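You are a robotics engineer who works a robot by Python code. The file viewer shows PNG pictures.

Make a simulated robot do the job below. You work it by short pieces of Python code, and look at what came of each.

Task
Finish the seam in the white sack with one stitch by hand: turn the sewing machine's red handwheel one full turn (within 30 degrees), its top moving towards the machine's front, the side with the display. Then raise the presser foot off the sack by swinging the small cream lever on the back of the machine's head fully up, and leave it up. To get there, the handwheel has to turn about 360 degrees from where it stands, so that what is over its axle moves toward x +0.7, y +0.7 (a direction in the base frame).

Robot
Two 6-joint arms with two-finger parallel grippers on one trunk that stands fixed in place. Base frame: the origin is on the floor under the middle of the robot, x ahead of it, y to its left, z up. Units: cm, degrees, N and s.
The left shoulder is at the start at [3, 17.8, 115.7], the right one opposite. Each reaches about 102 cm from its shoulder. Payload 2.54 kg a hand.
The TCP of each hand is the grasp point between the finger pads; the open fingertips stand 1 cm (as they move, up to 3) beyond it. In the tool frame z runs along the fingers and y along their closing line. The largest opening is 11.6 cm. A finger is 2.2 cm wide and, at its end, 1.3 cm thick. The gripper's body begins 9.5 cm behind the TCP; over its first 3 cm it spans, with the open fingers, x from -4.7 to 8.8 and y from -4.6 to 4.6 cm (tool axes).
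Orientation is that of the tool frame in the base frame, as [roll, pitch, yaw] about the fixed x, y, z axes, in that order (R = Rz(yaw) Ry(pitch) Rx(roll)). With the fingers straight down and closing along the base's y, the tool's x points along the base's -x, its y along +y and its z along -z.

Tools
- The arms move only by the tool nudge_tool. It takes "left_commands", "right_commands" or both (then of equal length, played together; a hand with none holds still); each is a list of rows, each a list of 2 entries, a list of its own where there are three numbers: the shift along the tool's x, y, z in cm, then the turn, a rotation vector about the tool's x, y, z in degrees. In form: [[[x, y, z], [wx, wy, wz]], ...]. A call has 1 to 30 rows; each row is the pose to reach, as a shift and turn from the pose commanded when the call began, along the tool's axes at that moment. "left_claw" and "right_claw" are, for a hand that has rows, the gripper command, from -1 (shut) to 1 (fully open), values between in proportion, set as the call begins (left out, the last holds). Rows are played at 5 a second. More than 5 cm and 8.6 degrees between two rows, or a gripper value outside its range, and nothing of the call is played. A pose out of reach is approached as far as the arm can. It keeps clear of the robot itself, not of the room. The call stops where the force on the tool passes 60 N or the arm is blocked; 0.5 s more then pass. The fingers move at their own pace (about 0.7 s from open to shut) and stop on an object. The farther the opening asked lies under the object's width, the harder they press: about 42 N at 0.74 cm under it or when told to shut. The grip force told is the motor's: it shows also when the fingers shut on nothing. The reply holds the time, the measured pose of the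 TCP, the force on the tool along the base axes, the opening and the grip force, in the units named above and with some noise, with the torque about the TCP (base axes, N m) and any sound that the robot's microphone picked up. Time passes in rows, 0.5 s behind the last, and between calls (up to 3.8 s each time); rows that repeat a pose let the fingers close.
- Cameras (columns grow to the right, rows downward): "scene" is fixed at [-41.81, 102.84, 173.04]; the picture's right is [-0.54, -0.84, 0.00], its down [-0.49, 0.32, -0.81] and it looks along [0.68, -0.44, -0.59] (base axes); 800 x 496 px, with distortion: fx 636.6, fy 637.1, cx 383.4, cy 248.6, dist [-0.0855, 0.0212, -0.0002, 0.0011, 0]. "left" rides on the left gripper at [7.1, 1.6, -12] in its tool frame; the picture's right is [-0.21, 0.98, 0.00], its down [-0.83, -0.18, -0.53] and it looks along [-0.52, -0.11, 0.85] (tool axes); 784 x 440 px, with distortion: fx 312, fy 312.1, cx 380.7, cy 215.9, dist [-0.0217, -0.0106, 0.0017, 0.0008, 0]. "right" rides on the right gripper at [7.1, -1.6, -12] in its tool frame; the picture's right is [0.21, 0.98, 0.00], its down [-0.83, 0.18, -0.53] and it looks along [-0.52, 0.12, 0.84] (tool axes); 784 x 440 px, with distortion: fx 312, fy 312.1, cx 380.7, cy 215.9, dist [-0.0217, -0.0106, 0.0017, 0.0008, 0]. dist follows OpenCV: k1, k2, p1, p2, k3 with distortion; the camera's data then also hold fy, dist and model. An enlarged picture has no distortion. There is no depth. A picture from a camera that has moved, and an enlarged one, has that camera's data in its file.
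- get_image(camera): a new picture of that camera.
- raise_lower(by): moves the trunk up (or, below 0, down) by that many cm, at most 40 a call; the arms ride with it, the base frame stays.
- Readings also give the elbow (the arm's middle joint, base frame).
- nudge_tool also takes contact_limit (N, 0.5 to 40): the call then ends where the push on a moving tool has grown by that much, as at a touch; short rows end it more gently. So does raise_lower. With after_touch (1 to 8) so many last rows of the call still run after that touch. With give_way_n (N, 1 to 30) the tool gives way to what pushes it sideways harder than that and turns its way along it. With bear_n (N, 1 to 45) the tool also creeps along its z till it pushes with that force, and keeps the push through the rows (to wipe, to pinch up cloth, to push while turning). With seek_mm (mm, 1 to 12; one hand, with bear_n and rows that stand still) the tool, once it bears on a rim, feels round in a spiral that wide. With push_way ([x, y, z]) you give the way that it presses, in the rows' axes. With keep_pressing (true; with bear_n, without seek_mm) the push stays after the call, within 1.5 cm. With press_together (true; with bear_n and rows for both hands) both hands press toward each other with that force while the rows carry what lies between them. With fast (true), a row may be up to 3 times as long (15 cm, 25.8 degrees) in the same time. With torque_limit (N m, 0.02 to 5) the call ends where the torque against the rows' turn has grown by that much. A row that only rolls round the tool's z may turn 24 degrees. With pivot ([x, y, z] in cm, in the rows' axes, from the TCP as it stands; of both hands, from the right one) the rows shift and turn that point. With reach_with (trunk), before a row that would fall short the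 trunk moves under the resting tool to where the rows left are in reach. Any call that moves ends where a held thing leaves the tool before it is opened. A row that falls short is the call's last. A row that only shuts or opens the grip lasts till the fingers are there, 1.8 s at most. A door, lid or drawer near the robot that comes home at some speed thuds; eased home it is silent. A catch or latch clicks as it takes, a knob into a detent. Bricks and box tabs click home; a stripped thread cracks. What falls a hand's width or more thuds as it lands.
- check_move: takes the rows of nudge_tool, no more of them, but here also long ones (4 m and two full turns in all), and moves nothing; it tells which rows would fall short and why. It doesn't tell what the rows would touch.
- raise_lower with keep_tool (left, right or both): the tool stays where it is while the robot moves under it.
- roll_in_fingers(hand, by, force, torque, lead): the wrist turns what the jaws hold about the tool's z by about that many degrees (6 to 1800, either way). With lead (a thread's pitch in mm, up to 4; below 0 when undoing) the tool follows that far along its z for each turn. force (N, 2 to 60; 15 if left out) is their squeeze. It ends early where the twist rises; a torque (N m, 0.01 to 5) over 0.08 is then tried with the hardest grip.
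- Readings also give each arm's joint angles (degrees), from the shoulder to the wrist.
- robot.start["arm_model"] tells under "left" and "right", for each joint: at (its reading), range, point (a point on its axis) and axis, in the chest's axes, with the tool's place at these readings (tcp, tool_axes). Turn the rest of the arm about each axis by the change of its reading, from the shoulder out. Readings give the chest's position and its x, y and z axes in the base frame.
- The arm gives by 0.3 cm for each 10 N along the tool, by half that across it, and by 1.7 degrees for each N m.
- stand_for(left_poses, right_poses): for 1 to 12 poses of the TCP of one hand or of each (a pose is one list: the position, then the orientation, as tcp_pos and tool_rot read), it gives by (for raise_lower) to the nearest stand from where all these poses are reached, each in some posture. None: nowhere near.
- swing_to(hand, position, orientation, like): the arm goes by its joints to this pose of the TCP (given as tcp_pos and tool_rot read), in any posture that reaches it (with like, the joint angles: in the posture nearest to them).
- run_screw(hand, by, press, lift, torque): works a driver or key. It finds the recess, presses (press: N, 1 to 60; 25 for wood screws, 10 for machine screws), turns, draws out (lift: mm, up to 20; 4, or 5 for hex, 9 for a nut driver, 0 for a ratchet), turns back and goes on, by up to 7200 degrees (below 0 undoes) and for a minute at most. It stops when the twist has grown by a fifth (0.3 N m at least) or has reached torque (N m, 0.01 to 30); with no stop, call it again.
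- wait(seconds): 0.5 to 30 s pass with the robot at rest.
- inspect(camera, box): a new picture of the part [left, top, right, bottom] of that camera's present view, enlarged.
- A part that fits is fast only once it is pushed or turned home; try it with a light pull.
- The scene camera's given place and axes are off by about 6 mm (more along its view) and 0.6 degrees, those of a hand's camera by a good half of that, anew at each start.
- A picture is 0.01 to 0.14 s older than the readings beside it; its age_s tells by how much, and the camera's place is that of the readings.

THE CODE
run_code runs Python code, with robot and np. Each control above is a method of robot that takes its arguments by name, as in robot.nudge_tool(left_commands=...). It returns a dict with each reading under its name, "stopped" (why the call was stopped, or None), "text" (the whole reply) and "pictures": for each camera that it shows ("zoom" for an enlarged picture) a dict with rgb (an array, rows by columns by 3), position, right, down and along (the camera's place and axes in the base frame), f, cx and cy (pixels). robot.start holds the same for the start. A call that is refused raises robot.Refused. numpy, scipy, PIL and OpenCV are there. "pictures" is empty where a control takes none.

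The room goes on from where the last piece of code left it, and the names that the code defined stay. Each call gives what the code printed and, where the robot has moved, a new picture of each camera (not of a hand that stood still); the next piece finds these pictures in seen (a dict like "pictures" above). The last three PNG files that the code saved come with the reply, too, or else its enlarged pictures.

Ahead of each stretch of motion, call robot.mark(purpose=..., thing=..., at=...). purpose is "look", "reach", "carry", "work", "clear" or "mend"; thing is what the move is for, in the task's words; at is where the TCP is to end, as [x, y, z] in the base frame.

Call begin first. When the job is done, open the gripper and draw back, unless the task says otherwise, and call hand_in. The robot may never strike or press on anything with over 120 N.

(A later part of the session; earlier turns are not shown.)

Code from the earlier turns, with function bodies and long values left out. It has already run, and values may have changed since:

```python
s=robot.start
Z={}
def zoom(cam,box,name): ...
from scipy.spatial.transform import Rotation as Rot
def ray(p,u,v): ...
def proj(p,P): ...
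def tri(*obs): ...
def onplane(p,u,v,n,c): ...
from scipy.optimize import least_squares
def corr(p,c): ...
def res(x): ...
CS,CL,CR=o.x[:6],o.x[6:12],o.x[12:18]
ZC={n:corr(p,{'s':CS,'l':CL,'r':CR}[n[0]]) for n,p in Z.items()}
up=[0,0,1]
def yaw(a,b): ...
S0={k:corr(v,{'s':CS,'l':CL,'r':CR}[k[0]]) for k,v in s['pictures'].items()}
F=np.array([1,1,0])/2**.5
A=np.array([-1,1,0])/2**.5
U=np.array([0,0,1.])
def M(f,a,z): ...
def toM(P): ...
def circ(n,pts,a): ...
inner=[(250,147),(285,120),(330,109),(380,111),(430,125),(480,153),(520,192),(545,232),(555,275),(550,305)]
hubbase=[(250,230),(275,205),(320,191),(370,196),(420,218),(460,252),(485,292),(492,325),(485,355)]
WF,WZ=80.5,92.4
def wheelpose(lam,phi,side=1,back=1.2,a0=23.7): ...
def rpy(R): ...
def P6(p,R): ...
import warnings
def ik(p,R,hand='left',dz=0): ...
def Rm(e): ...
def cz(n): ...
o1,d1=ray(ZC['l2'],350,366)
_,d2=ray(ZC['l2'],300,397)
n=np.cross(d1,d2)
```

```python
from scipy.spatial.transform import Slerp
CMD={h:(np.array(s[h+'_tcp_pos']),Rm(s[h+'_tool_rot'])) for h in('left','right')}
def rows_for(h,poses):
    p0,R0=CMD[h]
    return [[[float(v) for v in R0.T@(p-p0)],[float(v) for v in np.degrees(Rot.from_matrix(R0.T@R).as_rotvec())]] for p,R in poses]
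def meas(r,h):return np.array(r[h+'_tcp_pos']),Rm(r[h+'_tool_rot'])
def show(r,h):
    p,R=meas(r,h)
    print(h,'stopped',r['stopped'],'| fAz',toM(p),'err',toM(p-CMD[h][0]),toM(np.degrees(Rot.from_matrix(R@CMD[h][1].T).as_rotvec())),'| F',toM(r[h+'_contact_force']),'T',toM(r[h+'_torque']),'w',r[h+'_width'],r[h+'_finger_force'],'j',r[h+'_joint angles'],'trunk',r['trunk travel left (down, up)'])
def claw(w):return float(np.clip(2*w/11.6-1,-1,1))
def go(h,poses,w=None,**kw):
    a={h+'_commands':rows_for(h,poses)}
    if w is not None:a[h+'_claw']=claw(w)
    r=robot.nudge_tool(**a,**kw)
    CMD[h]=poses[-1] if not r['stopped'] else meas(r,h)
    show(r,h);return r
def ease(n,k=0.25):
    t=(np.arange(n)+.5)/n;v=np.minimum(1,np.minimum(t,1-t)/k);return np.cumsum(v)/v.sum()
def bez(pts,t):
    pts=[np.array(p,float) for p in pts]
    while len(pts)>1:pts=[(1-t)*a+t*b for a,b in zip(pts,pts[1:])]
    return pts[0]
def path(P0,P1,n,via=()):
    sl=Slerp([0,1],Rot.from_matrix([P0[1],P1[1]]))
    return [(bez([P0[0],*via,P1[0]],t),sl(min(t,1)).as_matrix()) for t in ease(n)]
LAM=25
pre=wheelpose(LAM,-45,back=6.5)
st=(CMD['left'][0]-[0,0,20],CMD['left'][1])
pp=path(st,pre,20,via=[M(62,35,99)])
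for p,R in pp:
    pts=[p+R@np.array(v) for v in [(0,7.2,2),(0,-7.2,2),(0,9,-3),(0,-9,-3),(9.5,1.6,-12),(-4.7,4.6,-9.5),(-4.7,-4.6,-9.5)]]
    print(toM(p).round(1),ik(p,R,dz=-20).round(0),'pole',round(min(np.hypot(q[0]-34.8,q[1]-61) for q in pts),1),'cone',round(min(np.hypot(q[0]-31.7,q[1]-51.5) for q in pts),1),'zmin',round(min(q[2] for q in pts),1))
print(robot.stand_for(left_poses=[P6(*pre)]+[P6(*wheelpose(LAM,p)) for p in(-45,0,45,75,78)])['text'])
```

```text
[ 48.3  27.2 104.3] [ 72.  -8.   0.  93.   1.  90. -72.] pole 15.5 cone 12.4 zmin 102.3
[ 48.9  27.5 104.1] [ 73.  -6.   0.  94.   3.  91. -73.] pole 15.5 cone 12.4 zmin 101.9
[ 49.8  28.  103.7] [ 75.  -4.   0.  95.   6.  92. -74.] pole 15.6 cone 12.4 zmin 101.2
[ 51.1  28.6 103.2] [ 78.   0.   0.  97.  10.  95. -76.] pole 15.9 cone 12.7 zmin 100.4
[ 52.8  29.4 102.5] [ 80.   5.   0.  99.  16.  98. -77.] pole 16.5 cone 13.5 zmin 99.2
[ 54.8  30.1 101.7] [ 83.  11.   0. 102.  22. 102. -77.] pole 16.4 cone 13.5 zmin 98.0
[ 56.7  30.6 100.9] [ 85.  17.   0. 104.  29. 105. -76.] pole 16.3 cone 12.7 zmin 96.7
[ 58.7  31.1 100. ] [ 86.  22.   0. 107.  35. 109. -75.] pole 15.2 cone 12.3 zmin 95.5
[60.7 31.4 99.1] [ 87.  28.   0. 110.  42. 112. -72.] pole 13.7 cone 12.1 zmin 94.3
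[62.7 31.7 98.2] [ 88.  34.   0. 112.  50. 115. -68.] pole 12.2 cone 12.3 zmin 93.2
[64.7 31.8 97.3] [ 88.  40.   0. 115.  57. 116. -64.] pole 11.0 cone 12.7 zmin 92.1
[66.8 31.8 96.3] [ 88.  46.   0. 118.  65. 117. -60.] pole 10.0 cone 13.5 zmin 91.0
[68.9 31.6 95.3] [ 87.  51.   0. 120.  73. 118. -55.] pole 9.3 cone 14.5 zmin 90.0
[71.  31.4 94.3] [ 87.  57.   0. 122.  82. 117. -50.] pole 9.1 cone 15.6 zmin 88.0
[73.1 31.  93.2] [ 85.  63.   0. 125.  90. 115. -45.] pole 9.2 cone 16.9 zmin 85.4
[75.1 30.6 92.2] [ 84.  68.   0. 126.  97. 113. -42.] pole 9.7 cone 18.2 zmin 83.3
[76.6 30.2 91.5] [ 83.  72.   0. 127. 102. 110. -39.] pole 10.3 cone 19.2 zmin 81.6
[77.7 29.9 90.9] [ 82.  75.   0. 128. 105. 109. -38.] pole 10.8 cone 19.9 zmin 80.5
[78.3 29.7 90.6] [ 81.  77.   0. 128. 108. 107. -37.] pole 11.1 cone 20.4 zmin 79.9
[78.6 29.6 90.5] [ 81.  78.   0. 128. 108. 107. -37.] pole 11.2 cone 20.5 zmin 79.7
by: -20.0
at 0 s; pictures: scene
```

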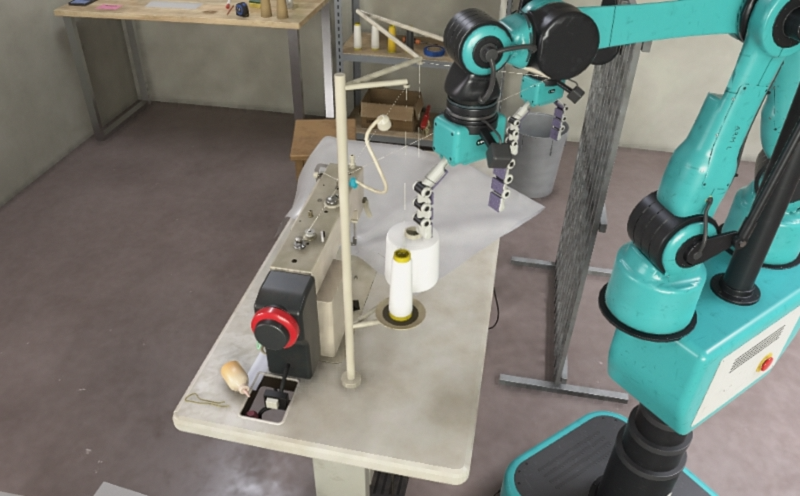

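```python
zoom('left',[450,0,784,210],'l6')
zoom('scene',[0,400,330,496],'s10')
for uv in [(697,193),(578,133),(784,90),(500,55)]:
    print(uv,tri((S0['left'],*uv),(S0['scene'],103,483)),[onplane(S0['left'],*uv,up,z).round(0) for z in (40,60,75)],[proj(S0['scene'],onplane(S0['left'],*uv,up,z)).round(0) for z in (40,60,75)])
```

```text
l6 (443, 784, 3) 537.5 -57.7 453.5
s10 (499, 800, 3) 1466.5 923.7 -130.7
(697, 193) (array([ 43.97, 110.29,  78.54]), [6.83, 6.83]) [array([ 82., 155.,  40.]), array([ 67., 134.,  60.]), array([ 55., 119.,  75.])] [array([[-92., 513.]]), array([[-26., 472.]]), array([[ 36., 435.]])]
(578, 133) (array([ 51.58, 108.49,  50.03]), [6.15, 6.15]) [array([ 50., 109.,  40.]), array([42., 98., 60.]), array([35., 89., 75.])] [array([[136., 530.]]), array([[179., 486.]]), array([[218., 445.]])]
(784, 90) (array([ 25.21, 109.01,  92.54]), [1.17, 1.17]) [array([ 48., 176.,  40.]), array([ 40., 151.,  60.]), array([ 34., 132.,  75.])] [array([[-213.,  708.]]), array([[-113.,  630.]]), array([[-28., 564.]])]
(500, 55) (array([24.  , 92.23, 78.31]), [19.19, 19.19]) [array([23., 85., 40.]), array([20., 79., 60.]), array([17., 74., 75.])] [array([[285., 580.]]), array([[312., 527.]]), array([[337., 479.]])]
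at 0 s; pictures: 032_zoom.png, 033_zoom.png
```

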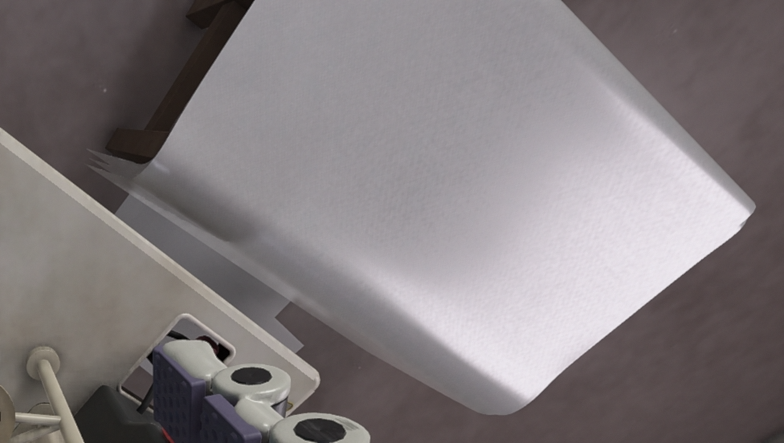

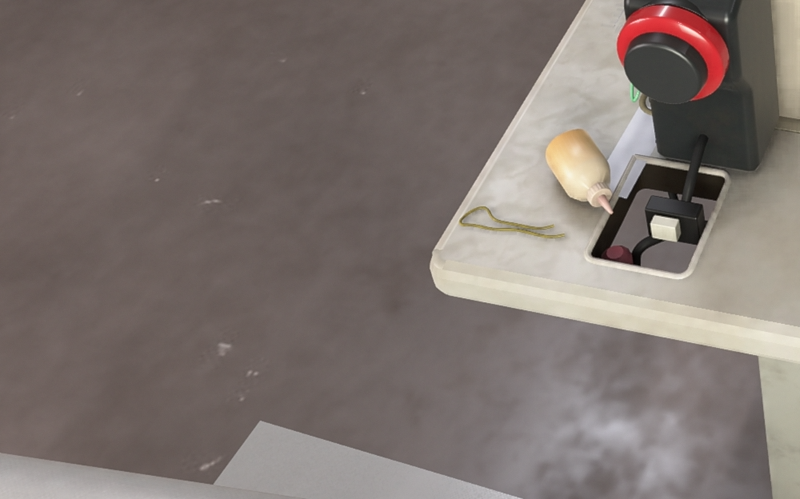

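```python
def wristR(az,j5,j6,j7,sg):
    az,r5,j6,r7=np.radians([az,-sg*j5,j6,-sg*j7])
    e=np.array([np.cos(az),np.sin(az),0]);t=np.array([-e[1],e[0],0])
    n=np.cos(r5)*t+np.sin(r5)*U
    z=np.cos(j6)*e+np.sin(j6)*np.cross(n,e)
    x=np.cos(r7)*np.cross(n,z)+np.sin(r7)*n
    return np.array([x,np.cross(z,x),z]).T
def jpath(h,P0,P1,n,via=()):
    sg=1 if h=='left' else -1
    q0,q1=ik(*P0,h,-20),ik(*P1,h,-20);out=[];az=sg*q0[0]
    for t in ease(n):
        p=bez([P0[0],*via,P1[0]],t);w=(1-t)*q0[4:]+t*q1[4:]
        for _ in range(60):
            R=wristR(az,*w,sg);az=.5*az+.5*sg*ik(p,R,h,-20)[0]
        out.append((p,R))
    out[-1]=P1;return out
def steps(P0,pp):
    L=[P0]+pp
    return max(np.linalg.norm(a[0]-b[0]) for a,b in zip(L,L[1:])),max(np.degrees(Rot.from_matrix(a[1].T@b[1]).magnitude()) for a,b in zip(L,L[1:]))
pp=jpath('left',st,pre,20,via=[M(62,35,99)])
for p,R in pp:
    pts=[p+R@np.array(v) for v in [(0,7.2,2),(0,-7.2,2),(0,9,-3),(0,-9,-3),(9.5,1.6,-12),(-4.7,4.6,-9.5),(-4.7,-4.6,-9.5)]]
    print(toM(p).round(1),ik(p,R,dz=-20).round(0),'pole',round(min(np.hypot(q[0]-34.8,q[1]-61) for q in pts),1),'cone',round(min(np.hypot(q[0]-31.7,q[1]-51.5) for q in pts),1),'zmin',round(min(q[2] for q in pts),1))
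print(steps(st,pp))
```

```text
[ 48.3  27.2 104.3] [ 72.  -8.   0.  93.   1.  90. -71.] pole 15.6 cone 12.4 zmin 102.3
[ 48.9  27.5 104.1] [ 73.  -7.   0.  94.   3.  90. -71.] pole 15.8 cone 12.2 zmin 101.9
[ 49.8  28.  103.7] [ 76.  -5.   0.  95.   6.  91. -69.] pole 16.2 cone 12.1 zmin 101.3
[ 51.1  28.6 103.2] [ 78.  -2.   0.  97.  12.  92. -68.] pole 17.0 cone 12.4 zmin 100.5
[ 52.8  29.4 102.5] [ 82.   2.   0.  99.  18.  93. -66.] pole 16.4 cone 12.8 zmin 99.4
[ 54.8  30.1 101.7] [ 85.   5.   0. 103.  25.  94. -63.] pole 16.1 cone 11.4 zmin 98.1
[ 56.7  30.6 100.9] [ 87.   9.   0. 106.  32.  95. -61.] pole 14.3 cone 10.5 zmin 96.8
[ 58.7  31.1 100. ] [ 89.  13.   0. 110.  40.  96. -59.] pole 12.4 cone 10.3 zmin 95.6
[60.7 31.4 99.1] [ 90.  18.   0. 115.  47.  97. -56.] pole 10.7 cone 10.5 zmin 94.3
[62.7 31.7 98.2] [ 91.  23.   0. 119.  54.  98. -54.] pole 9.4 cone 11.2 zmin 93.1
[64.7 31.8 97.3] [ 91.  29.   0. 123.  61. 100. -52.] pole 8.5 cone 12.1 zmin 92.0
[66.8 31.8 96.3] [ 91.  35.   0. 127.  69. 101. -49.] pole 8.0 cone 13.2 zmin 90.8
[68.9 31.6 95.3] [ 90.  42.   0. 130.  76. 102. -47.] pole 7.9 cone 14.4 zmin 89.7
[71.  31.4 94.3] [ 89.  49.   0. 132.  83. 103. -45.] pole 8.1 cone 15.6 zmin 88.1
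[73.1 31.  93.2] [ 87.  56.   0. 133.  90. 104. -42.] pole 8.7 cone 17.0 zmin 85.6
[75.1 30.6 92.2] [ 85.  63.   0. 132.  97. 105. -40.] pole 9.5 cone 18.2 zmin 83.4
[76.6 30.2 91.5] [ 83.  69.   0. 131. 102. 106. -39.] pole 10.2 cone 19.2 zmin 81.7
[77.7 29.9 90.9] [ 82.  74.   0. 130. 105. 107. -38.] pole 10.7 cone 19.9 zmin 80.6
[78.3 29.7 90.6] [ 81.  77.   0. 129. 107. 107. -37.] pole 11.1 cone 20.4 zmin 79.9
[78.6 29.6 90.5] [ 81.  78.   0. 128. 108. 107. -37.] pole 11.2 cone 20.5 zmin 79.7
(np.float64(2.409962036780696), np.float64(8.71245676659725))
at 0 s; pictures: none, as the robot has not moved
```

```python
robot.mark(purpose='reach',thing='red handwheel',at=[float(v) for v in pre[0]])
r=robot.raise_lower(by=-20)
for h in CMD:CMD[h]=(CMD[h][0]-[0,0,20],CMD[h][1]);show(r,h)
print(r['text'])
pp=jpath('left',CMD['left'],pre,21,via=[M(62,36,99)])
print(steps(CMD['left'],pp))
print(robot.check_move(left_commands=rows_for('left',pp))['text'])
```

```text
left stopped None | fAz [ 48.06  27.13 104.51] err [-0.07  0.04  0.14] [-0.07  0.07  0.  ] | F [-0.57 -0.85  0.2 ] T [-0.04  0.01  0.01] w 11.59 0.1 j [71.6, -8.9, 0.0, 92.7, 0.0, 90.0, -71.6] trunk [-0.5, 53.5]
right stopped None | fAz [ 37.41 -27.46  90.3 ] err [0.04 0.07 0.06] [0. 0. 0.] | F [ 0.57 -0.85  0.  ] T [0.01 0.01 0.01] w 11.62 0.1 j [-30.0, 16.7, 0.0, 116.5, 0.0, 90.0, 30.0] trunk [-0.5, 53.5]
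time_s: 3.1
left_tcp_pos: [14.8, 53.17, 104.51]
left_tool_rot: [-180.0, 0.0, -180.0]
left_contact_force: [0.2, -1.0, 0.2]
left_torque: [-0.03, -0.02, 0.01]
left_width: 11.59
left_finger_force: 0.1
left_joint angles: [71.6, -8.9, 0.0, 92.7, 0.0, 90.0, -71.6]
left_elbow: [1.34, 12.62, 130.78]
right_tcp_pos: [45.87, 7.04, 90.3]
right_tool_rot: [-179.8, -0.1, -179.9]
right_contact_force: [1.0, -0.2, 0.0]
right_torque: [0.0, 0.01, 0.01]
right_width: 11.62
right_finger_force: 0.1
right_joint angles: [-30.0, 16.7, 0.0, 116.5, 0.0, 90.0, 30.0]
right_elbow: [11.79, -12.76, 129.6]
trunk travel left (down, up): [-0.5, 53.5]
chest position: [0.2, 0.17, 95.53]
chest axes: [[1.0, 0.0, -0.0016], [0.0, 1.0, -0.0014], [0.0016, 0.0014, 1.0]]
(np.float64(2.3208317582910705), np.float64(8.435733294349307))
every row is in reach
at 3 s; pictures: scene, right, left
```

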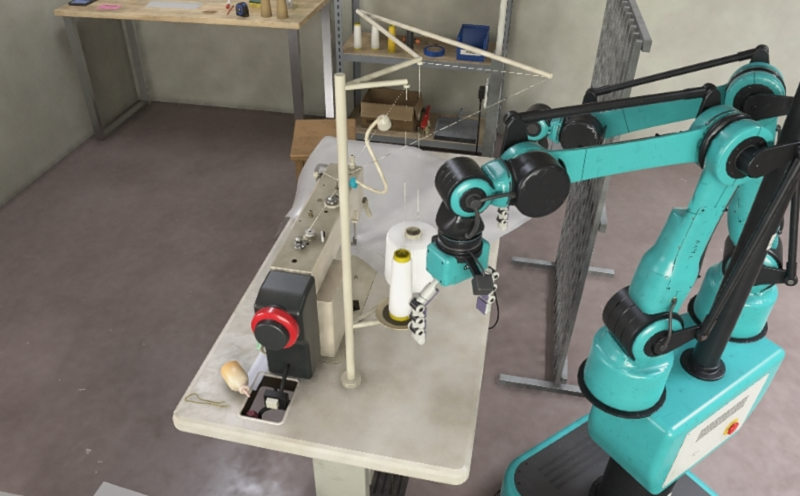

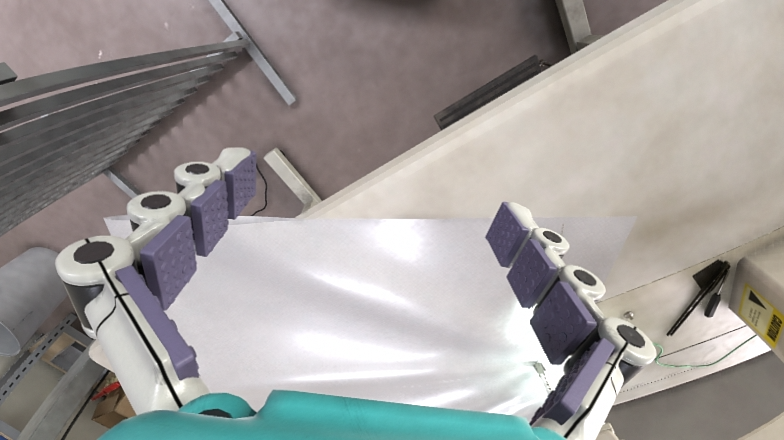

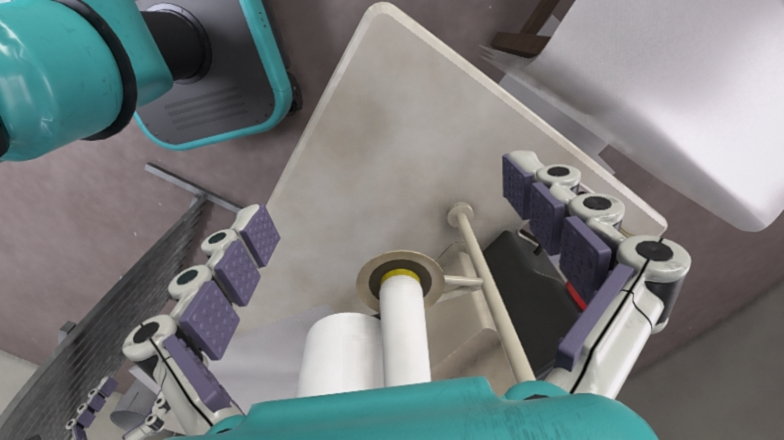

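```python
print('pile',tri((s['pictures']['left'],697,193),(seen['left'],759,230)),tri((s['pictures']['left'],466,43),(seen['left'],480,45)))
print('table',tri((s['pictures']['left'],381,10),(seen['left'],380,3)))
S1=dict(seen)
pile=tri((s['pictures']['left'],697,193),(seen['left'],759,230))[0]
if pile[2]<66:
    r=go('left',pp,w=10.6)
```

```text
pile (array([ 70.01, 139.54,  55.22]), [0.1, 0.1]) (array([22.03, 86.86, -6.42]), [0.26, 0.26])
table (array([ 6.33, 55.03, 84.02]), [0.09, 0.09])
left stopped None | fAz [78.28 29.59 90.6 ] err [-0.27  0.    0.14] [-0.03 -0.08  0.04] | F [-0.    0.28  0.4 ] T [-0.02 -0.01  0.03] w 10.62 0.0 j [81.4, 76.1, 0.0, 129.2, 108.3, 107.3, -36.8] trunk [-0.5, 53.5]
at 8 s; pictures: scene, left
```

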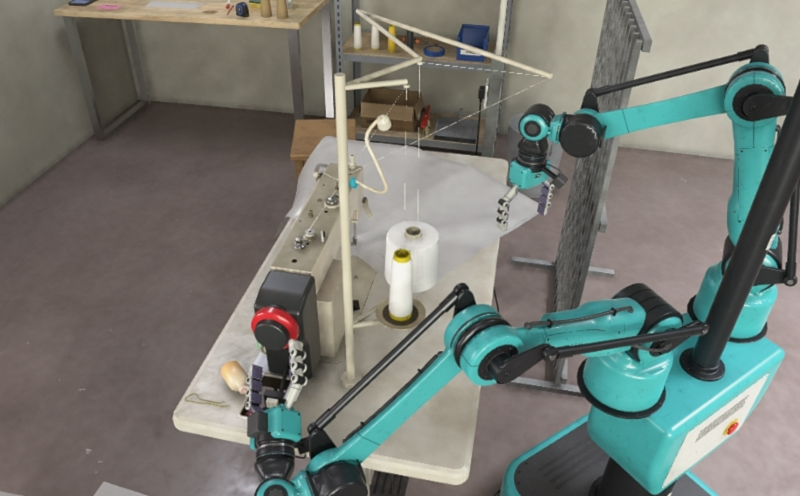

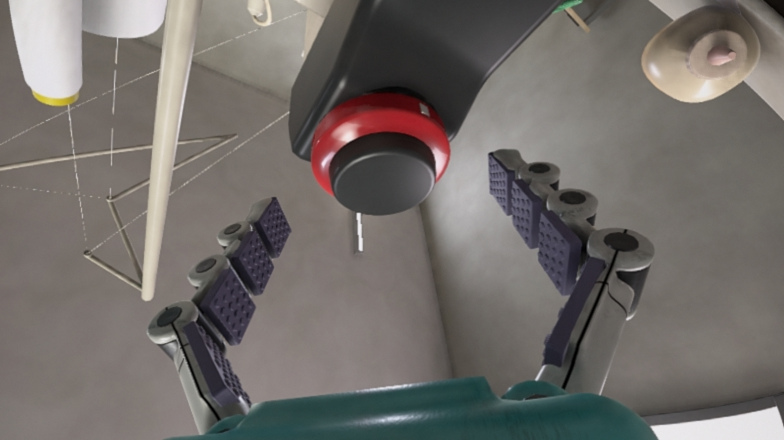

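```python
S2=dict(seen)
zoom('left',[280,75,490,225],'l7')
zoom('scene',[225,295,335,425],'s11')
zoom('left',[230,130,560,280],'l8')
print(Z['l7']['position'],S2['left']['position'])
```

```text
l7 (443, 784, 3) 912.8 379.6 416.6
s11 (499, 800, 3) 2406.4 794.9 -175.7
l8 (443, 784, 3) 733.7 358.0 248.2
[23.81 77.1  81.36] [23.81 77.1  81.36]
at 8 s; pictures: 039_zoom.png, 040_zoom.png, 041_zoom.png
```

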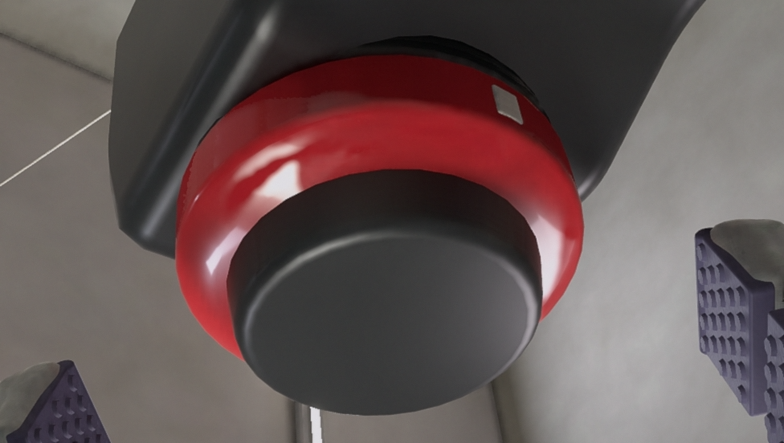

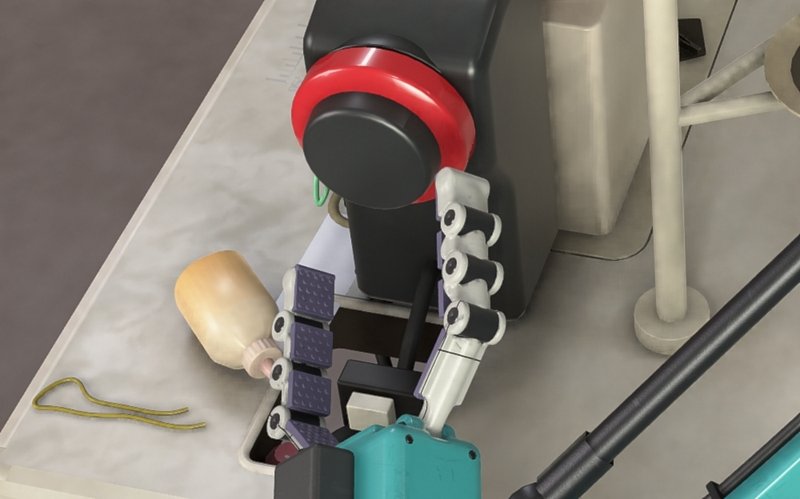

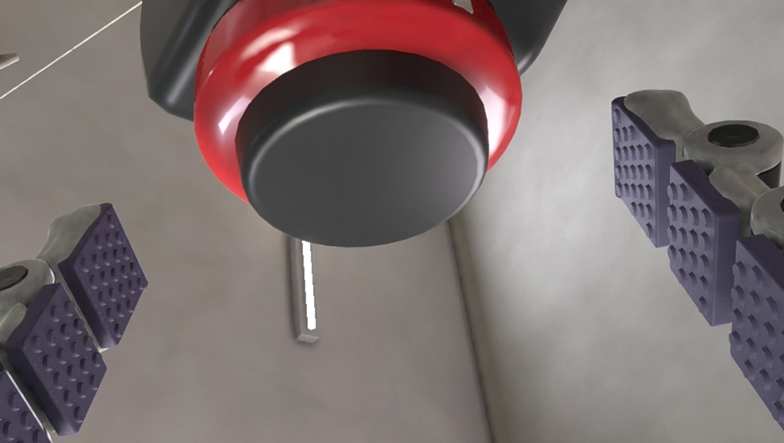

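```python
for n in ('l7','l8'):ZC[n]=Z[n]
ZC['s11']=cz('s11')
rr=robot.get_image(camera='left');print(rr['text'])
cam=Z['l8'];Rc=np.array([cam['right'],cam['down'],cam['along']]).T
c0=s['pictures']['left'];R0=Rm(s['left_tool_rot']);Rct=R0.T@np.array([c0['right'],c0['down'],c0['along']]).T
Rt=Rc@Rct.T;pt=cam['position']-Rt@np.array([7.1,1.6,-12]);print('tcp from cam',toM(pt),R0.T@(c0['position']-s['left_tcp_pos']))
for uv,y in [((613,100),5.3),((615,192),5.3),((109,203),-5.3),((148,283),-5.3),((657,247),5.3),((657,143),5.3)]:
    print(uv,Rt.T@(onplane(cam,*uv,Rt[:,1],Rt[:,1]@pt+y)-pt))
for uv,y in [((502,156),5.8),((502,194),5.8),((265,205),-5.8),((280,238),-5.8)]:
    p0=np.array(s['left_tcp_pos']);print('open',uv,R0.T@(onplane(c0,*uv,R0[:,1],R0[:,1]@p0+y)-p0))
for a,b in [((613,100),(298,265)),((615,192),(336,274))]:
    X,e=tri((cam,*a),(ZC['s11'],*b));print(Rt.T@(X-pt),e)
innerL=[(200,140),(230,110),(270,85),(320,65),(370,56),(420,56),(470,66),(510,85),(545,113)]
hubbaseL=[(229,265),(250,228),(290,197),(340,177),(400,169),(450,175),(495,193),(525,220),(540,255)]
for a in (22,22.3,22.6,22.9):print(a,circ('s5',inner,a),circ('l7',innerL,a))
for a in (24.2,24.5,24.8,25.1):print(a,circ('s5',hubbase,a),circ('l7',hubbaseL,a))
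```

```text
taken
tcp from cam [78.39 29.82 90.62] [  7.13   1.67 -12.18]
(613, 100) [0.98 5.3  1.63]
(615, 192) [-1.14  5.3   1.73]
(109, 203) [ 0.83 -5.3   1.85]
(148, 283) [-1.4  -5.3   1.97]
(657, 247) [-0.87  5.3  -0.86]
(657, 143) [ 1.2   5.3  -0.87]
open (502, 156) [0.99 5.8  0.92]
open (502, 194) [-1.01  5.8   1.01]
open (265, 205) [ 0.64 -5.8   1.43]
open (280, 238) [-1.42 -5.8   1.35]
[0.15 5.99 2.38] [0.61, 0.61]
[0.07 4.49 0.54] [0.6, 0.6]
22 (array([80.79, 91.75,  4.44]), np.float64(0.043148286165797245)) (array([81.35, 93.83,  4.8 ]), np.float64(0.019974828184838422))
22.3 (array([80.65, 92.06,  4.42]), np.float64(0.042986971895423665)) (array([81.16, 93.59,  4.71]), np.float64(0.01959269865341451))
22.6 (array([80.51, 92.36,  4.41]), np.float64(0.04282565762325774)) (array([80.97, 93.35,  4.62]), np.float64(0.019210569115958975))
22.9 (array([80.36, 92.67,  4.39]), np.float64(0.04266434334591551)) (array([80.78, 93.12,  4.52]), np.float64(0.01882843960177638))
24.2 (array([80.68, 91.9 ,  3.41]), np.float64(0.06339381127773436)) (array([81.11, 93.57,  3.51]), np.float64(0.007327005738245518))
24.5 (array([80.54, 92.21,  3.4 ]), np.float64(0.06315012612842841)) (array([80.9 , 93.3 ,  3.43]), np.float64(0.007163962622343867))
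24.8 (array([80.39, 92.53,  3.38]), np.float64(0.06290644094967357)) (array([80.68, 93.02,  3.35]), np.float64(0.007000919505316006))
25.1 (array([80.25, 92.84,  3.37]), np.float64(0.0626627557871493)) (array([80.46, 92.75,  3.27]), np.float64(0.006837876390062725))
at 8 s; pictures: none, as the robot has not moved
```

```python
pt=cam['position']-Rt@np.array([7.1,1.62,-12.1])
print(proj(ZC['s11'],[pt+Rt@np.array(v) for v in [(1.05,5.3,1.75),(-1.05,5.3,1.75),(1.05,-5.3,1.75),(-1.05,-5.3,1.75)]]))
zoom('scene',[243,335,313,400],'s12')
zoom('left',[235,185,305,265],'l9')
zoom('left',[470,140,540,220],'l10')
```

```text
[[333.06 267.84]
 [296.7  257.11]
 [469.16 180.09]
 [432.49 167.79]]
s12 (499, 800, 3) 4803.3 1201.6 -653.4
l9 (443, 784, 3) 1718.8 1004.6 172.0
l10 (443, 784, 3) 1712.3 -293.9 420.8
at 8 s; pictures: 043_zoom.png, 044_zoom.png, 045_zoom.png
```

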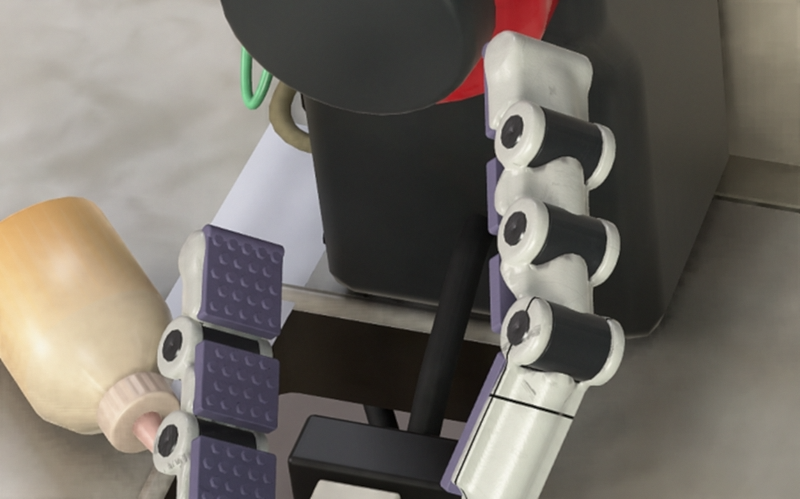

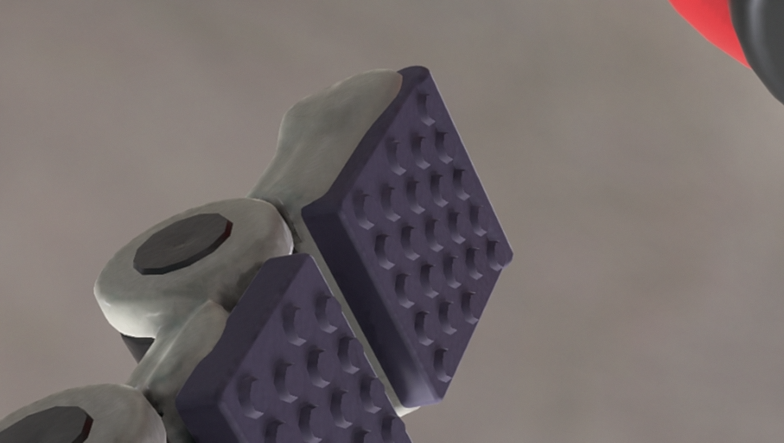

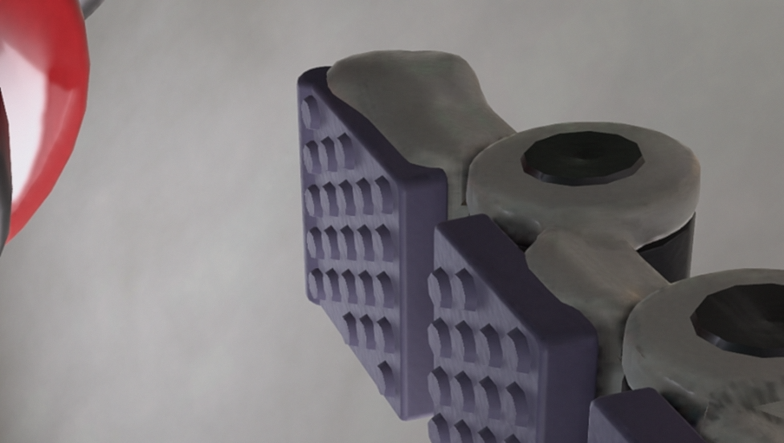

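```python
def circres(p,pts,f,z,a,r):
    Q=np.array([toM(onplane(p,u,v,A,a)) for u,v in pts])[:,[0,2]]
    return np.linalg.norm(Q-[f,z],axis=1)-r
def res2(x):
    cs=CS+x[:6];cl=x[6:12];zt,zb,hw,hy,f,z,a1,r1,a2,r2=x[12:]
    r=[]
    T=lambda v:pt+Rt@np.array(v)
    for n,c,uv,v,sg in [('s12',cs,(205,225),(-hw,hy,zt),3),('s12',cs,(284,246),(hw,hy,zt),3),('s12',cs,(280,333),(hw,hy,zb),3),('s12',cs,(202,312),(-hw,hy,zb),3),
        ('l10',cl,(298,76),(hw,hy,zt),6),('l10',cl,(306,299),(-hw,hy,zt),6),('l10',cl,(403,420),(-hw,hy,zb),6),('l10',cl,(400,178),(hw,hy,zb),6),
        ('l9',cl,(427,66),(hw,-hy,zt),6),('l9',cl,(514,258),(-hw,-hy,zt),6),('l9',cl,(441,401),(-hw,-hy,zb),6),('l9',cl,(340,205),(hw,-hy,zb),6)]:
        r+=list((proj(corr(Z[n],c),T(v))[0]-uv)/sg)
    ps=corr(Z['s5'],cs);pl=corr(Z['l7'],cl)
    r+=list(circres(ps,inner,f,z,a1,r1)/.06)+list(circres(pl,innerL,f,z,a1,r1)/.05)+list(circres(ps,hubbase,f,z,a2,r2)/.06)+list(circres(pl,hubbaseL,f,z,a2,r2)/.05)
    r+=list(x[:6]/[.4,.4,.4,.25,.25,.25])+list(cl/.25)+[(hy-5.31)/.1]
    return np.array(r)
o=least_squares(res2,np.r_[np.zeros(12),1.75,-.85,1.05,5.3,80.5,92.8,22.9,4.4,24.8,3.35])
print(o.x[:12].reshape(2,6),o.x[12:],o.cost)
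print(np.sqrt(np.diag(np.linalg.inv(o.jac.T@o.jac)))[12:])
CS2=CS+o.x[:6];CLt=np.r_[Rt.T@o.x[6:9],Rt.T@o.x[9:12]]
WF,WZ,A1,RW=o.x[16:20]
def oncyl(p,u,v,r=None):
    r=r or RW
    o_,d=ray(p,u,v);o_=toM(o_)-[WF,0,WZ];d=toM(d)
    a=d[0]**2+d[2]**2;b=o_[0]*d[0]+o_[2]*d[2];c=o_[0]**2+o_[2]**2-r*r
    q=o_+d*(-b-np.sqrt(b*b-a*c))/a
    return round(q[1],2),round(np.degrees(np.arctan2(q[2],-q[0])),1)
pl=corr(Z['l7'],o.x[6:12])
print('mark',[oncyl(pl,*uv) for uv in [(492,85),(516,96),(523,124),(498,111),(507,104)]])
print('rim flat end',oncyl(pl,380,101),oncyl(corr(Z['s5'],CS2),348,142),oncyl(corr(Z['s5'],CS2),364,111))
print('housing corner',toM(tri((corr(Z['s5'],CS2),548,152),(pl,128,232))[0]))
```

```text
[[ 0.13 -0.05 -0.01 -0.12 -0.11  0.09]
 [-0.11 -0.19 -0.11  0.31  0.08  0.05]] [ 1.82 -0.47  1.09  5.37 80.48 92.92 22.72  4.41 24.69  3.37] 12.477743027864511
[0.27 0.26 0.02 0.04 0.08 0.08 0.25 0.04 0.25 0.03]
mark [(np.float64(23.03), np.float64(-86.6)), (np.float64(22.94), np.float64(-94.8)), (np.float64(23.79), np.float64(-94.5)), (np.float64(23.81), np.float64(-86.3)), (np.float64(23.43), np.float64(-90.2))]
rim flat end (np.float64(24.07), np.float64(-56.0)) (np.float64(23.96), np.float64(93.7)) (np.float64(22.76), np.float64(94.0))
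housing corner [76.06 22.1  96.31]
at 8 s; pictures: none, as the robot has not moved
```

```python
BK=1.85
g=wheelpose(LAM,-45,back=BK)
robot.mark(purpose='reach',thing='red handwheel',at=[float(v) for v in g[0]])
r=go('left',path(CMD['left'],g,6),contact_limit=8)
zoom('left',[240,110,560,320],'l11')
zoom('scene',[235,290,325,390],'s13')
stroke=[wheelpose(LAM,-45+120*t,back=BK) for t in ease(20,.2)]
print(steps(g,stroke),robot.check_move(left_commands=rows_for('left',stroke))['text'])
```

```text
left stopped None | fAz [79.75 25.49 92.52] err [-0.18  0.11  0.15] [-0.03 -0.08  0.04] | F [-0.49 -0.49 -0.5 ] T [-0.02 -0.02  0.02] w 10.62 0.1 j [77.9, 71.7, 0.0, 130.6, 108.0, 104.0, -38.0] trunk [-0.5, 53.5]
l11 (443, 784, 3) 651.9 350.9 224.3
s13 (499, 800, 3) 3139.8 913.6 -204.5
(np.float64(0.10227006011429342), np.float64(7.500000000000009)) every row is in reach
at 11 s; pictures: scene, left, 047_zoom.png, 048_zoom.png
```

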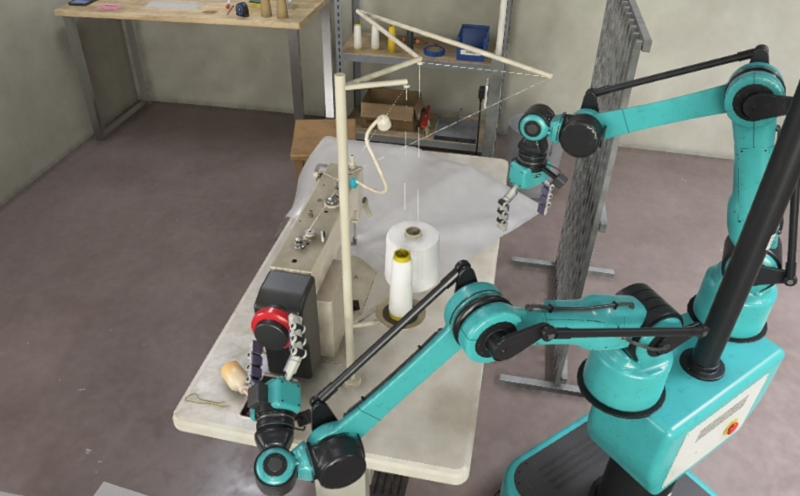

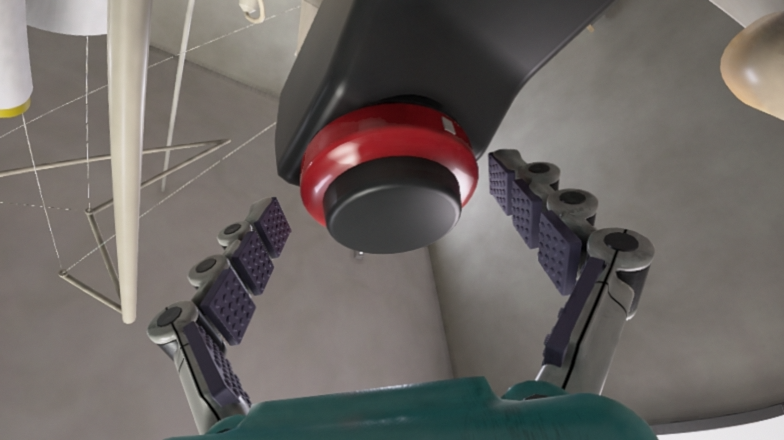

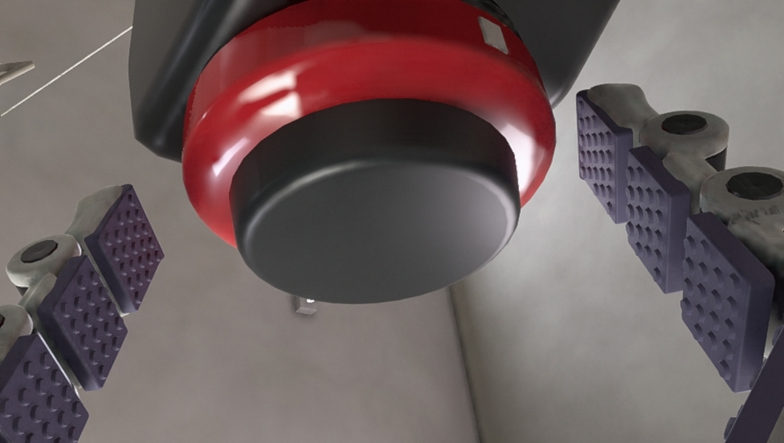

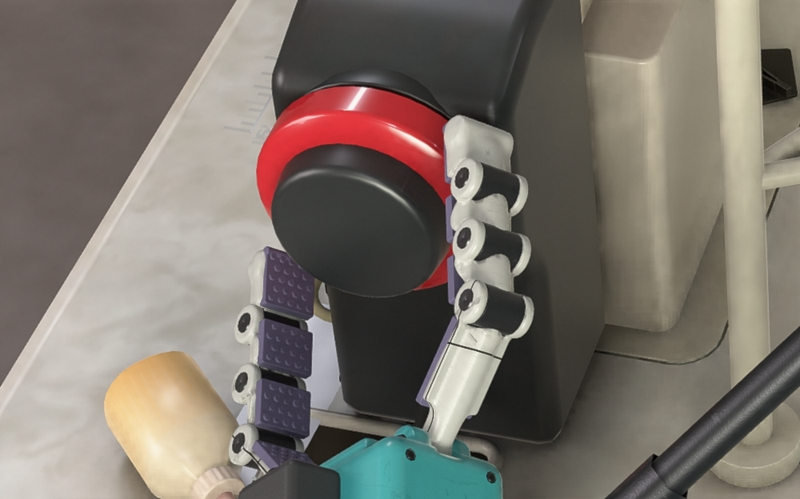

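```python
robot.mark(purpose='work',thing='red handwheel',at=[float(v) for v in stroke[-1][0]])
r=go('left',[CMD['left']],w=7.9)
zoom('left',[240,100,560,310],'l12')
zoom('scene',[235,290,325,390],'s14')
```

```text
left stopped None | fAz [79.9  25.72 92.27] err [-0.03  0.34 -0.1 ] [0.29 0.14 0.36] | F [ 5.23  4.24 -1.6 ] T [0.16 0.01 0.19] w 8.75 34.7 j [78.0, 71.7, 0.0, 130.6, 107.6, 103.8, -38.1] trunk [-0.5, 53.5]
l12 (443, 784, 3) 651.5 350.9 245.5
s14 (499, 800, 3) 3139.8 913.6 -204.5
at 12 s; pictures: scene, left, 052_zoom.png, 053_zoom.png
```

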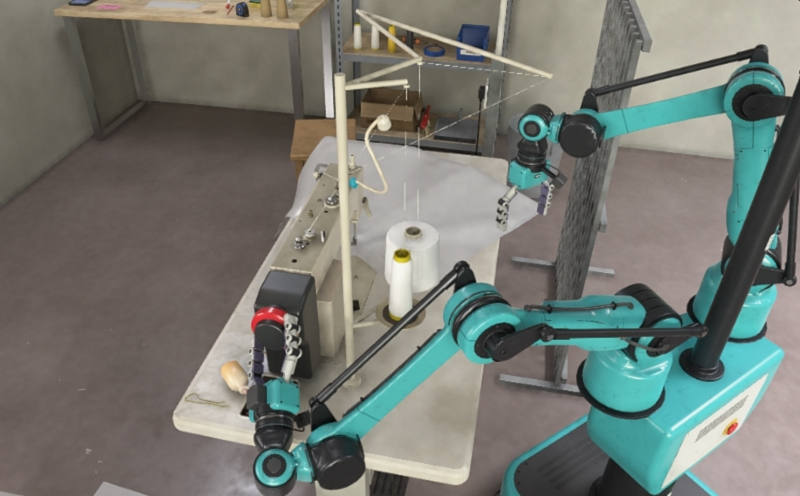

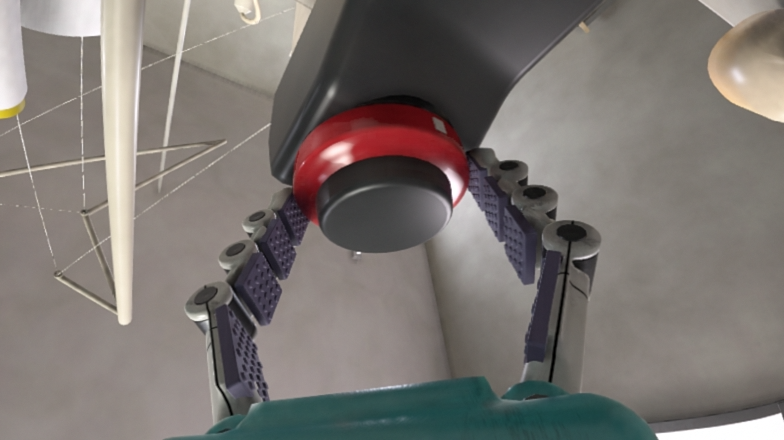

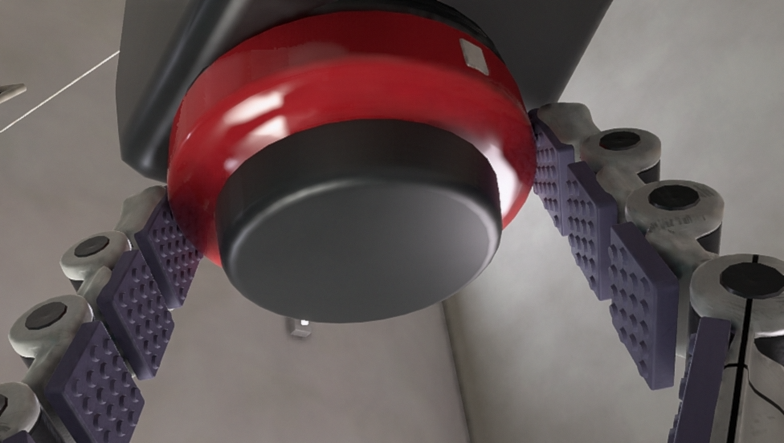

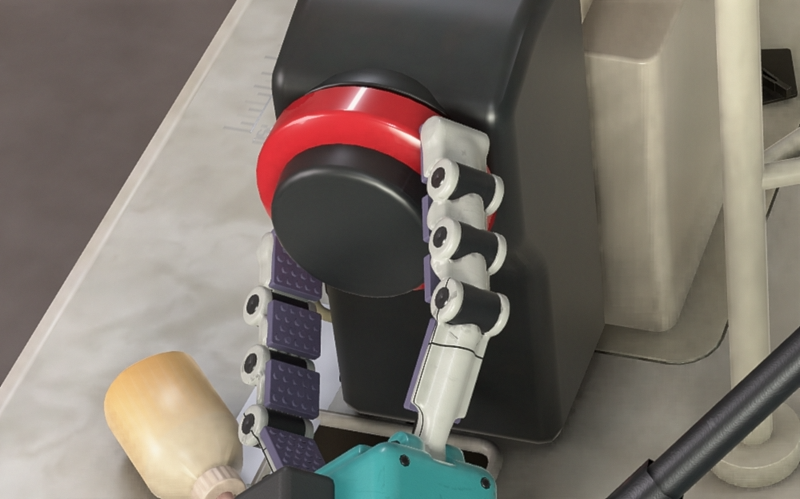

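```python
OFF=M(0.12,0,-0.12)
def wp(phi):
    p,R=wheelpose(LAM,phi,back=BK);return p+OFF,R
def lcam(p):
    Rt_=np.array([p['right'],p['down'],p['along']]).T@Rct.T
    return corr(p,np.r_[Rt_@CLt[:3],Rt_@CLt[3:]])
print('mark before',oncyl(lcam(Z['l12']),474,56))
r=go('left',[wp(-45+120*t) for t in ease(20,.2)],torque_limit=2.0)
print(r['text'])
zoom('left',[240,100,560,310],'l13')
```

```text
mark before (np.float64(23.23), np.float64(-92.2))
left stopped None | fAz [80.26 25.63 93.32] err [-0.14  0.25 -0.24] [ 0.73  0.09 -0.23] | F [  0.42   5.23 -12.  ] T [ 0.2   0.   -0.36] w 8.75 34.5 j [75.7, 61.7, 0.0, 104.7, 63.2, 111.7, 62.7] trunk [-0.5, 53.5]
time_s: 16.5
left_tcp_pos: [38.63, 74.87, 93.32]
left_tool_rot: [-148.5, -60.5, -73.5]
left_contact_force: [-3.4, 4.0, -12.0]
left_torque: [0.14, 0.14, -0.36]
left_width: 8.75
left_finger_force: 34.5
left_joint angles: [75.7, 61.7, 0.0, 104.7, 63.2, 111.7, 62.7]
left_elbow: [10.63, 48.12, 112.38]
right_tcp_pos: [45.97, 7.07, 90.24]
right_tool_rot: [-179.7, -0.1, -179.9]
right_contact_force: [0.7, -0.2, 0.4]
right_torque: [-0.03, 0.05, 0.03]
right_width: 11.62
right_finger_force: 0.1
right_joint angles: [-29.8, 16.5, 0.0, 116.6, 0.1, 89.9, 29.8]
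right_elbow: [11.63, -12.65, 129.5]
left joints allow a turn about the tool's z of: [230.0, -100.0]
trunk travel left (down, up): [-0.5, 53.5]
chest position: [0.29, 0.38, 95.58]
chest axes: [[1.0, 0.0, -0.0022], [-0.0001, 1.0, -0.0044], [0.0022, 0.0044, 1.0]]
l13 (443, 784, 3) 651.5 350.9 245.5
at 17 s; pictures: scene, left, 056_zoom.png
```

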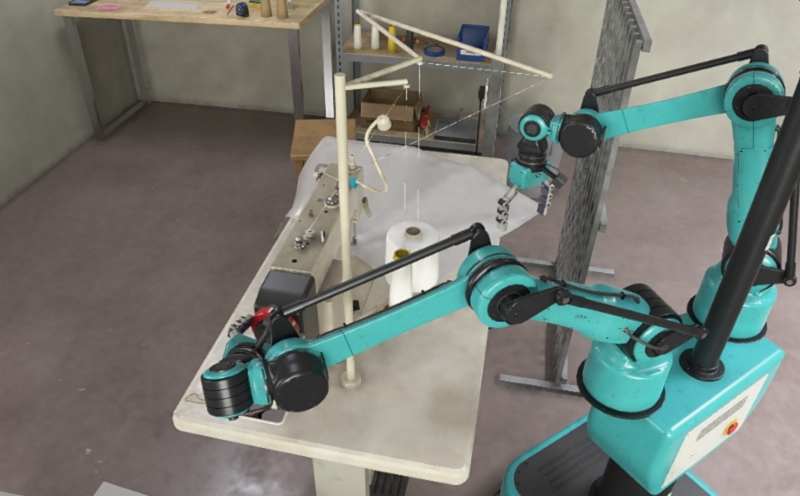

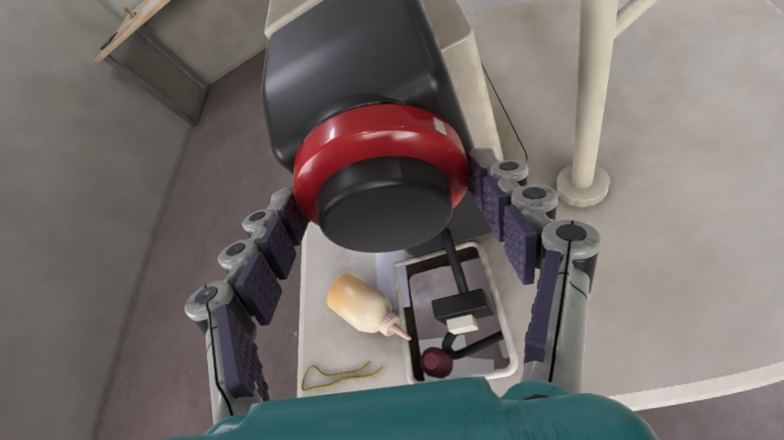

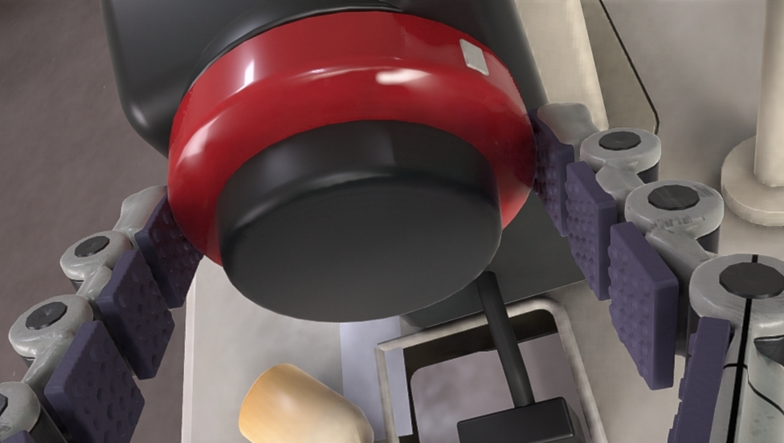

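```python
print('mark after 1',oncyl(lcam(Z['l13']),474,57))
OFF=M(0.06,0,-0.29)
robot.mark(purpose='reach',thing='red handwheel',at=[float(v) for v in wp(-45)[0]])
r=go('left',[CMD['left']],w=10.6)
assert r['left_width']>10.2
r=go('left',[wp(75-120*t) for t in ease(18,.2)])
zoom('scene',[235,290,325,390],'s15')
```

```text
mark after 1 (np.float64(23.72), np.float64(28.9))
left stopped None | fAz [80.28 25.61 93.3 ] err [-0.12  0.23 -0.26] [ 0.73  0.31 -0.28] | F [-0.57 -0.28  0.4 ] T [ 0.03  0.   -0.03] w 10.6 0.1 j [75.7, 62.3, 0.0, 104.5, 63.2, 111.8, 63.0] trunk [-0.5, 53.5]
left stopped None | fAz [79.59 25.47 92.2 ] err [-0.4   0.09  0.12] [-0.02  0.05  0.1 ] | F [0.28 0.14 0.6 ] T [ 0.    0.01 -0.01] w 10.6 0.0 j [77.9, 72.1, 0.0, 130.7, 108.0, 104.0, -37.8] trunk [-0.5, 53.5]
s15 (499, 800, 3) 3139.8 913.6 -204.5
at 22 s; pictures: scene, left, 060_zoom.png
```

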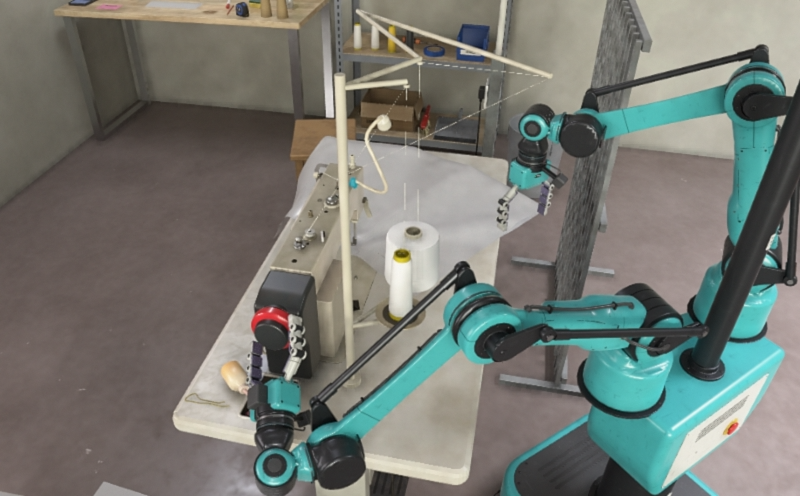

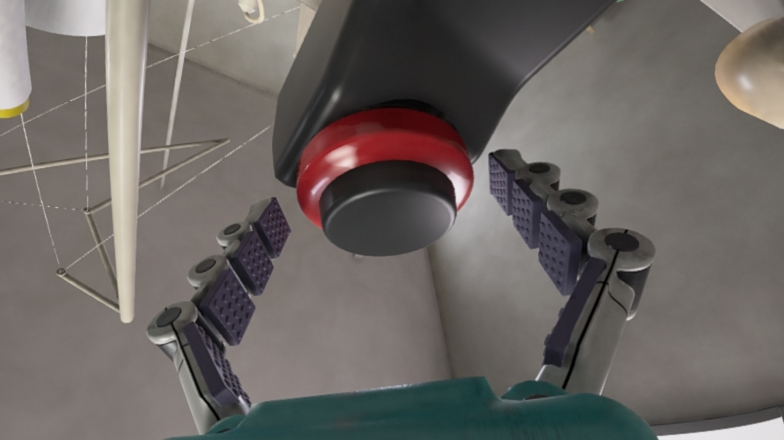

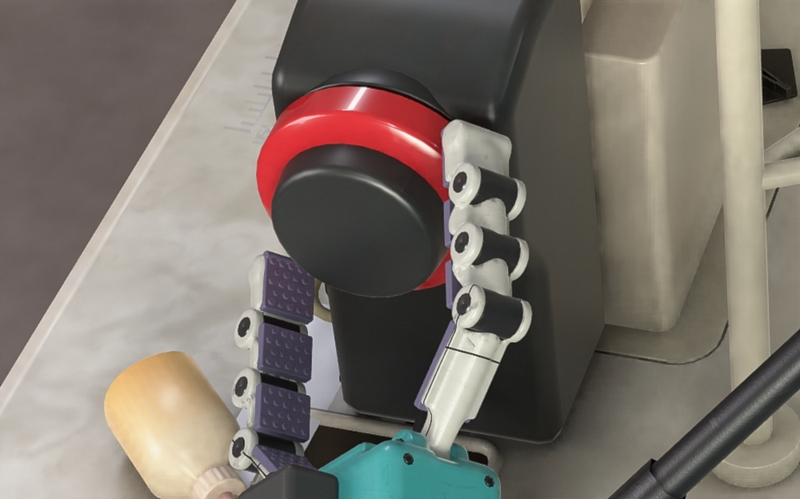

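```python
robot.mark(purpose='work',thing='red handwheel',at=[float(v) for v in wp(75)[0]])
r=go('left',[CMD['left']],w=7.9)
assert 8.5<r['left_width']<9
r=go('left',[wp(-45+120*t) for t in ease(20,.2)],torque_limit=2.0)
print([l for l in r['text'].split('\n') if 'sound' in l or 'heard' in l])
```

```text
left stopped None | fAz [79.87 25.48 92.13] err [-0.12  0.1   0.05] [0.1  0.14 0.13] | F [1.56 1.41 0.3 ] T [ 0.07 -0.    0.11] w 8.83 37.2 j [77.9, 72.0, 0.0, 130.8, 107.8, 103.9, -37.9] trunk [-0.5, 53.5]
left stopped None | fAz [80.19 25.51 93.42] err [-0.16  0.14  0.03] [ 0.1  -0.01 -0.03] | F [ 1.77  2.47 -4.  ] T [ 0.01 -0.04 -0.03] w 8.83 36.2 j [75.7, 61.7, 0.0, 105.1, 63.8, 111.6, 62.9] trunk [-0.5, 53.5]
[]
at 27 s; pictures: scene, left
```

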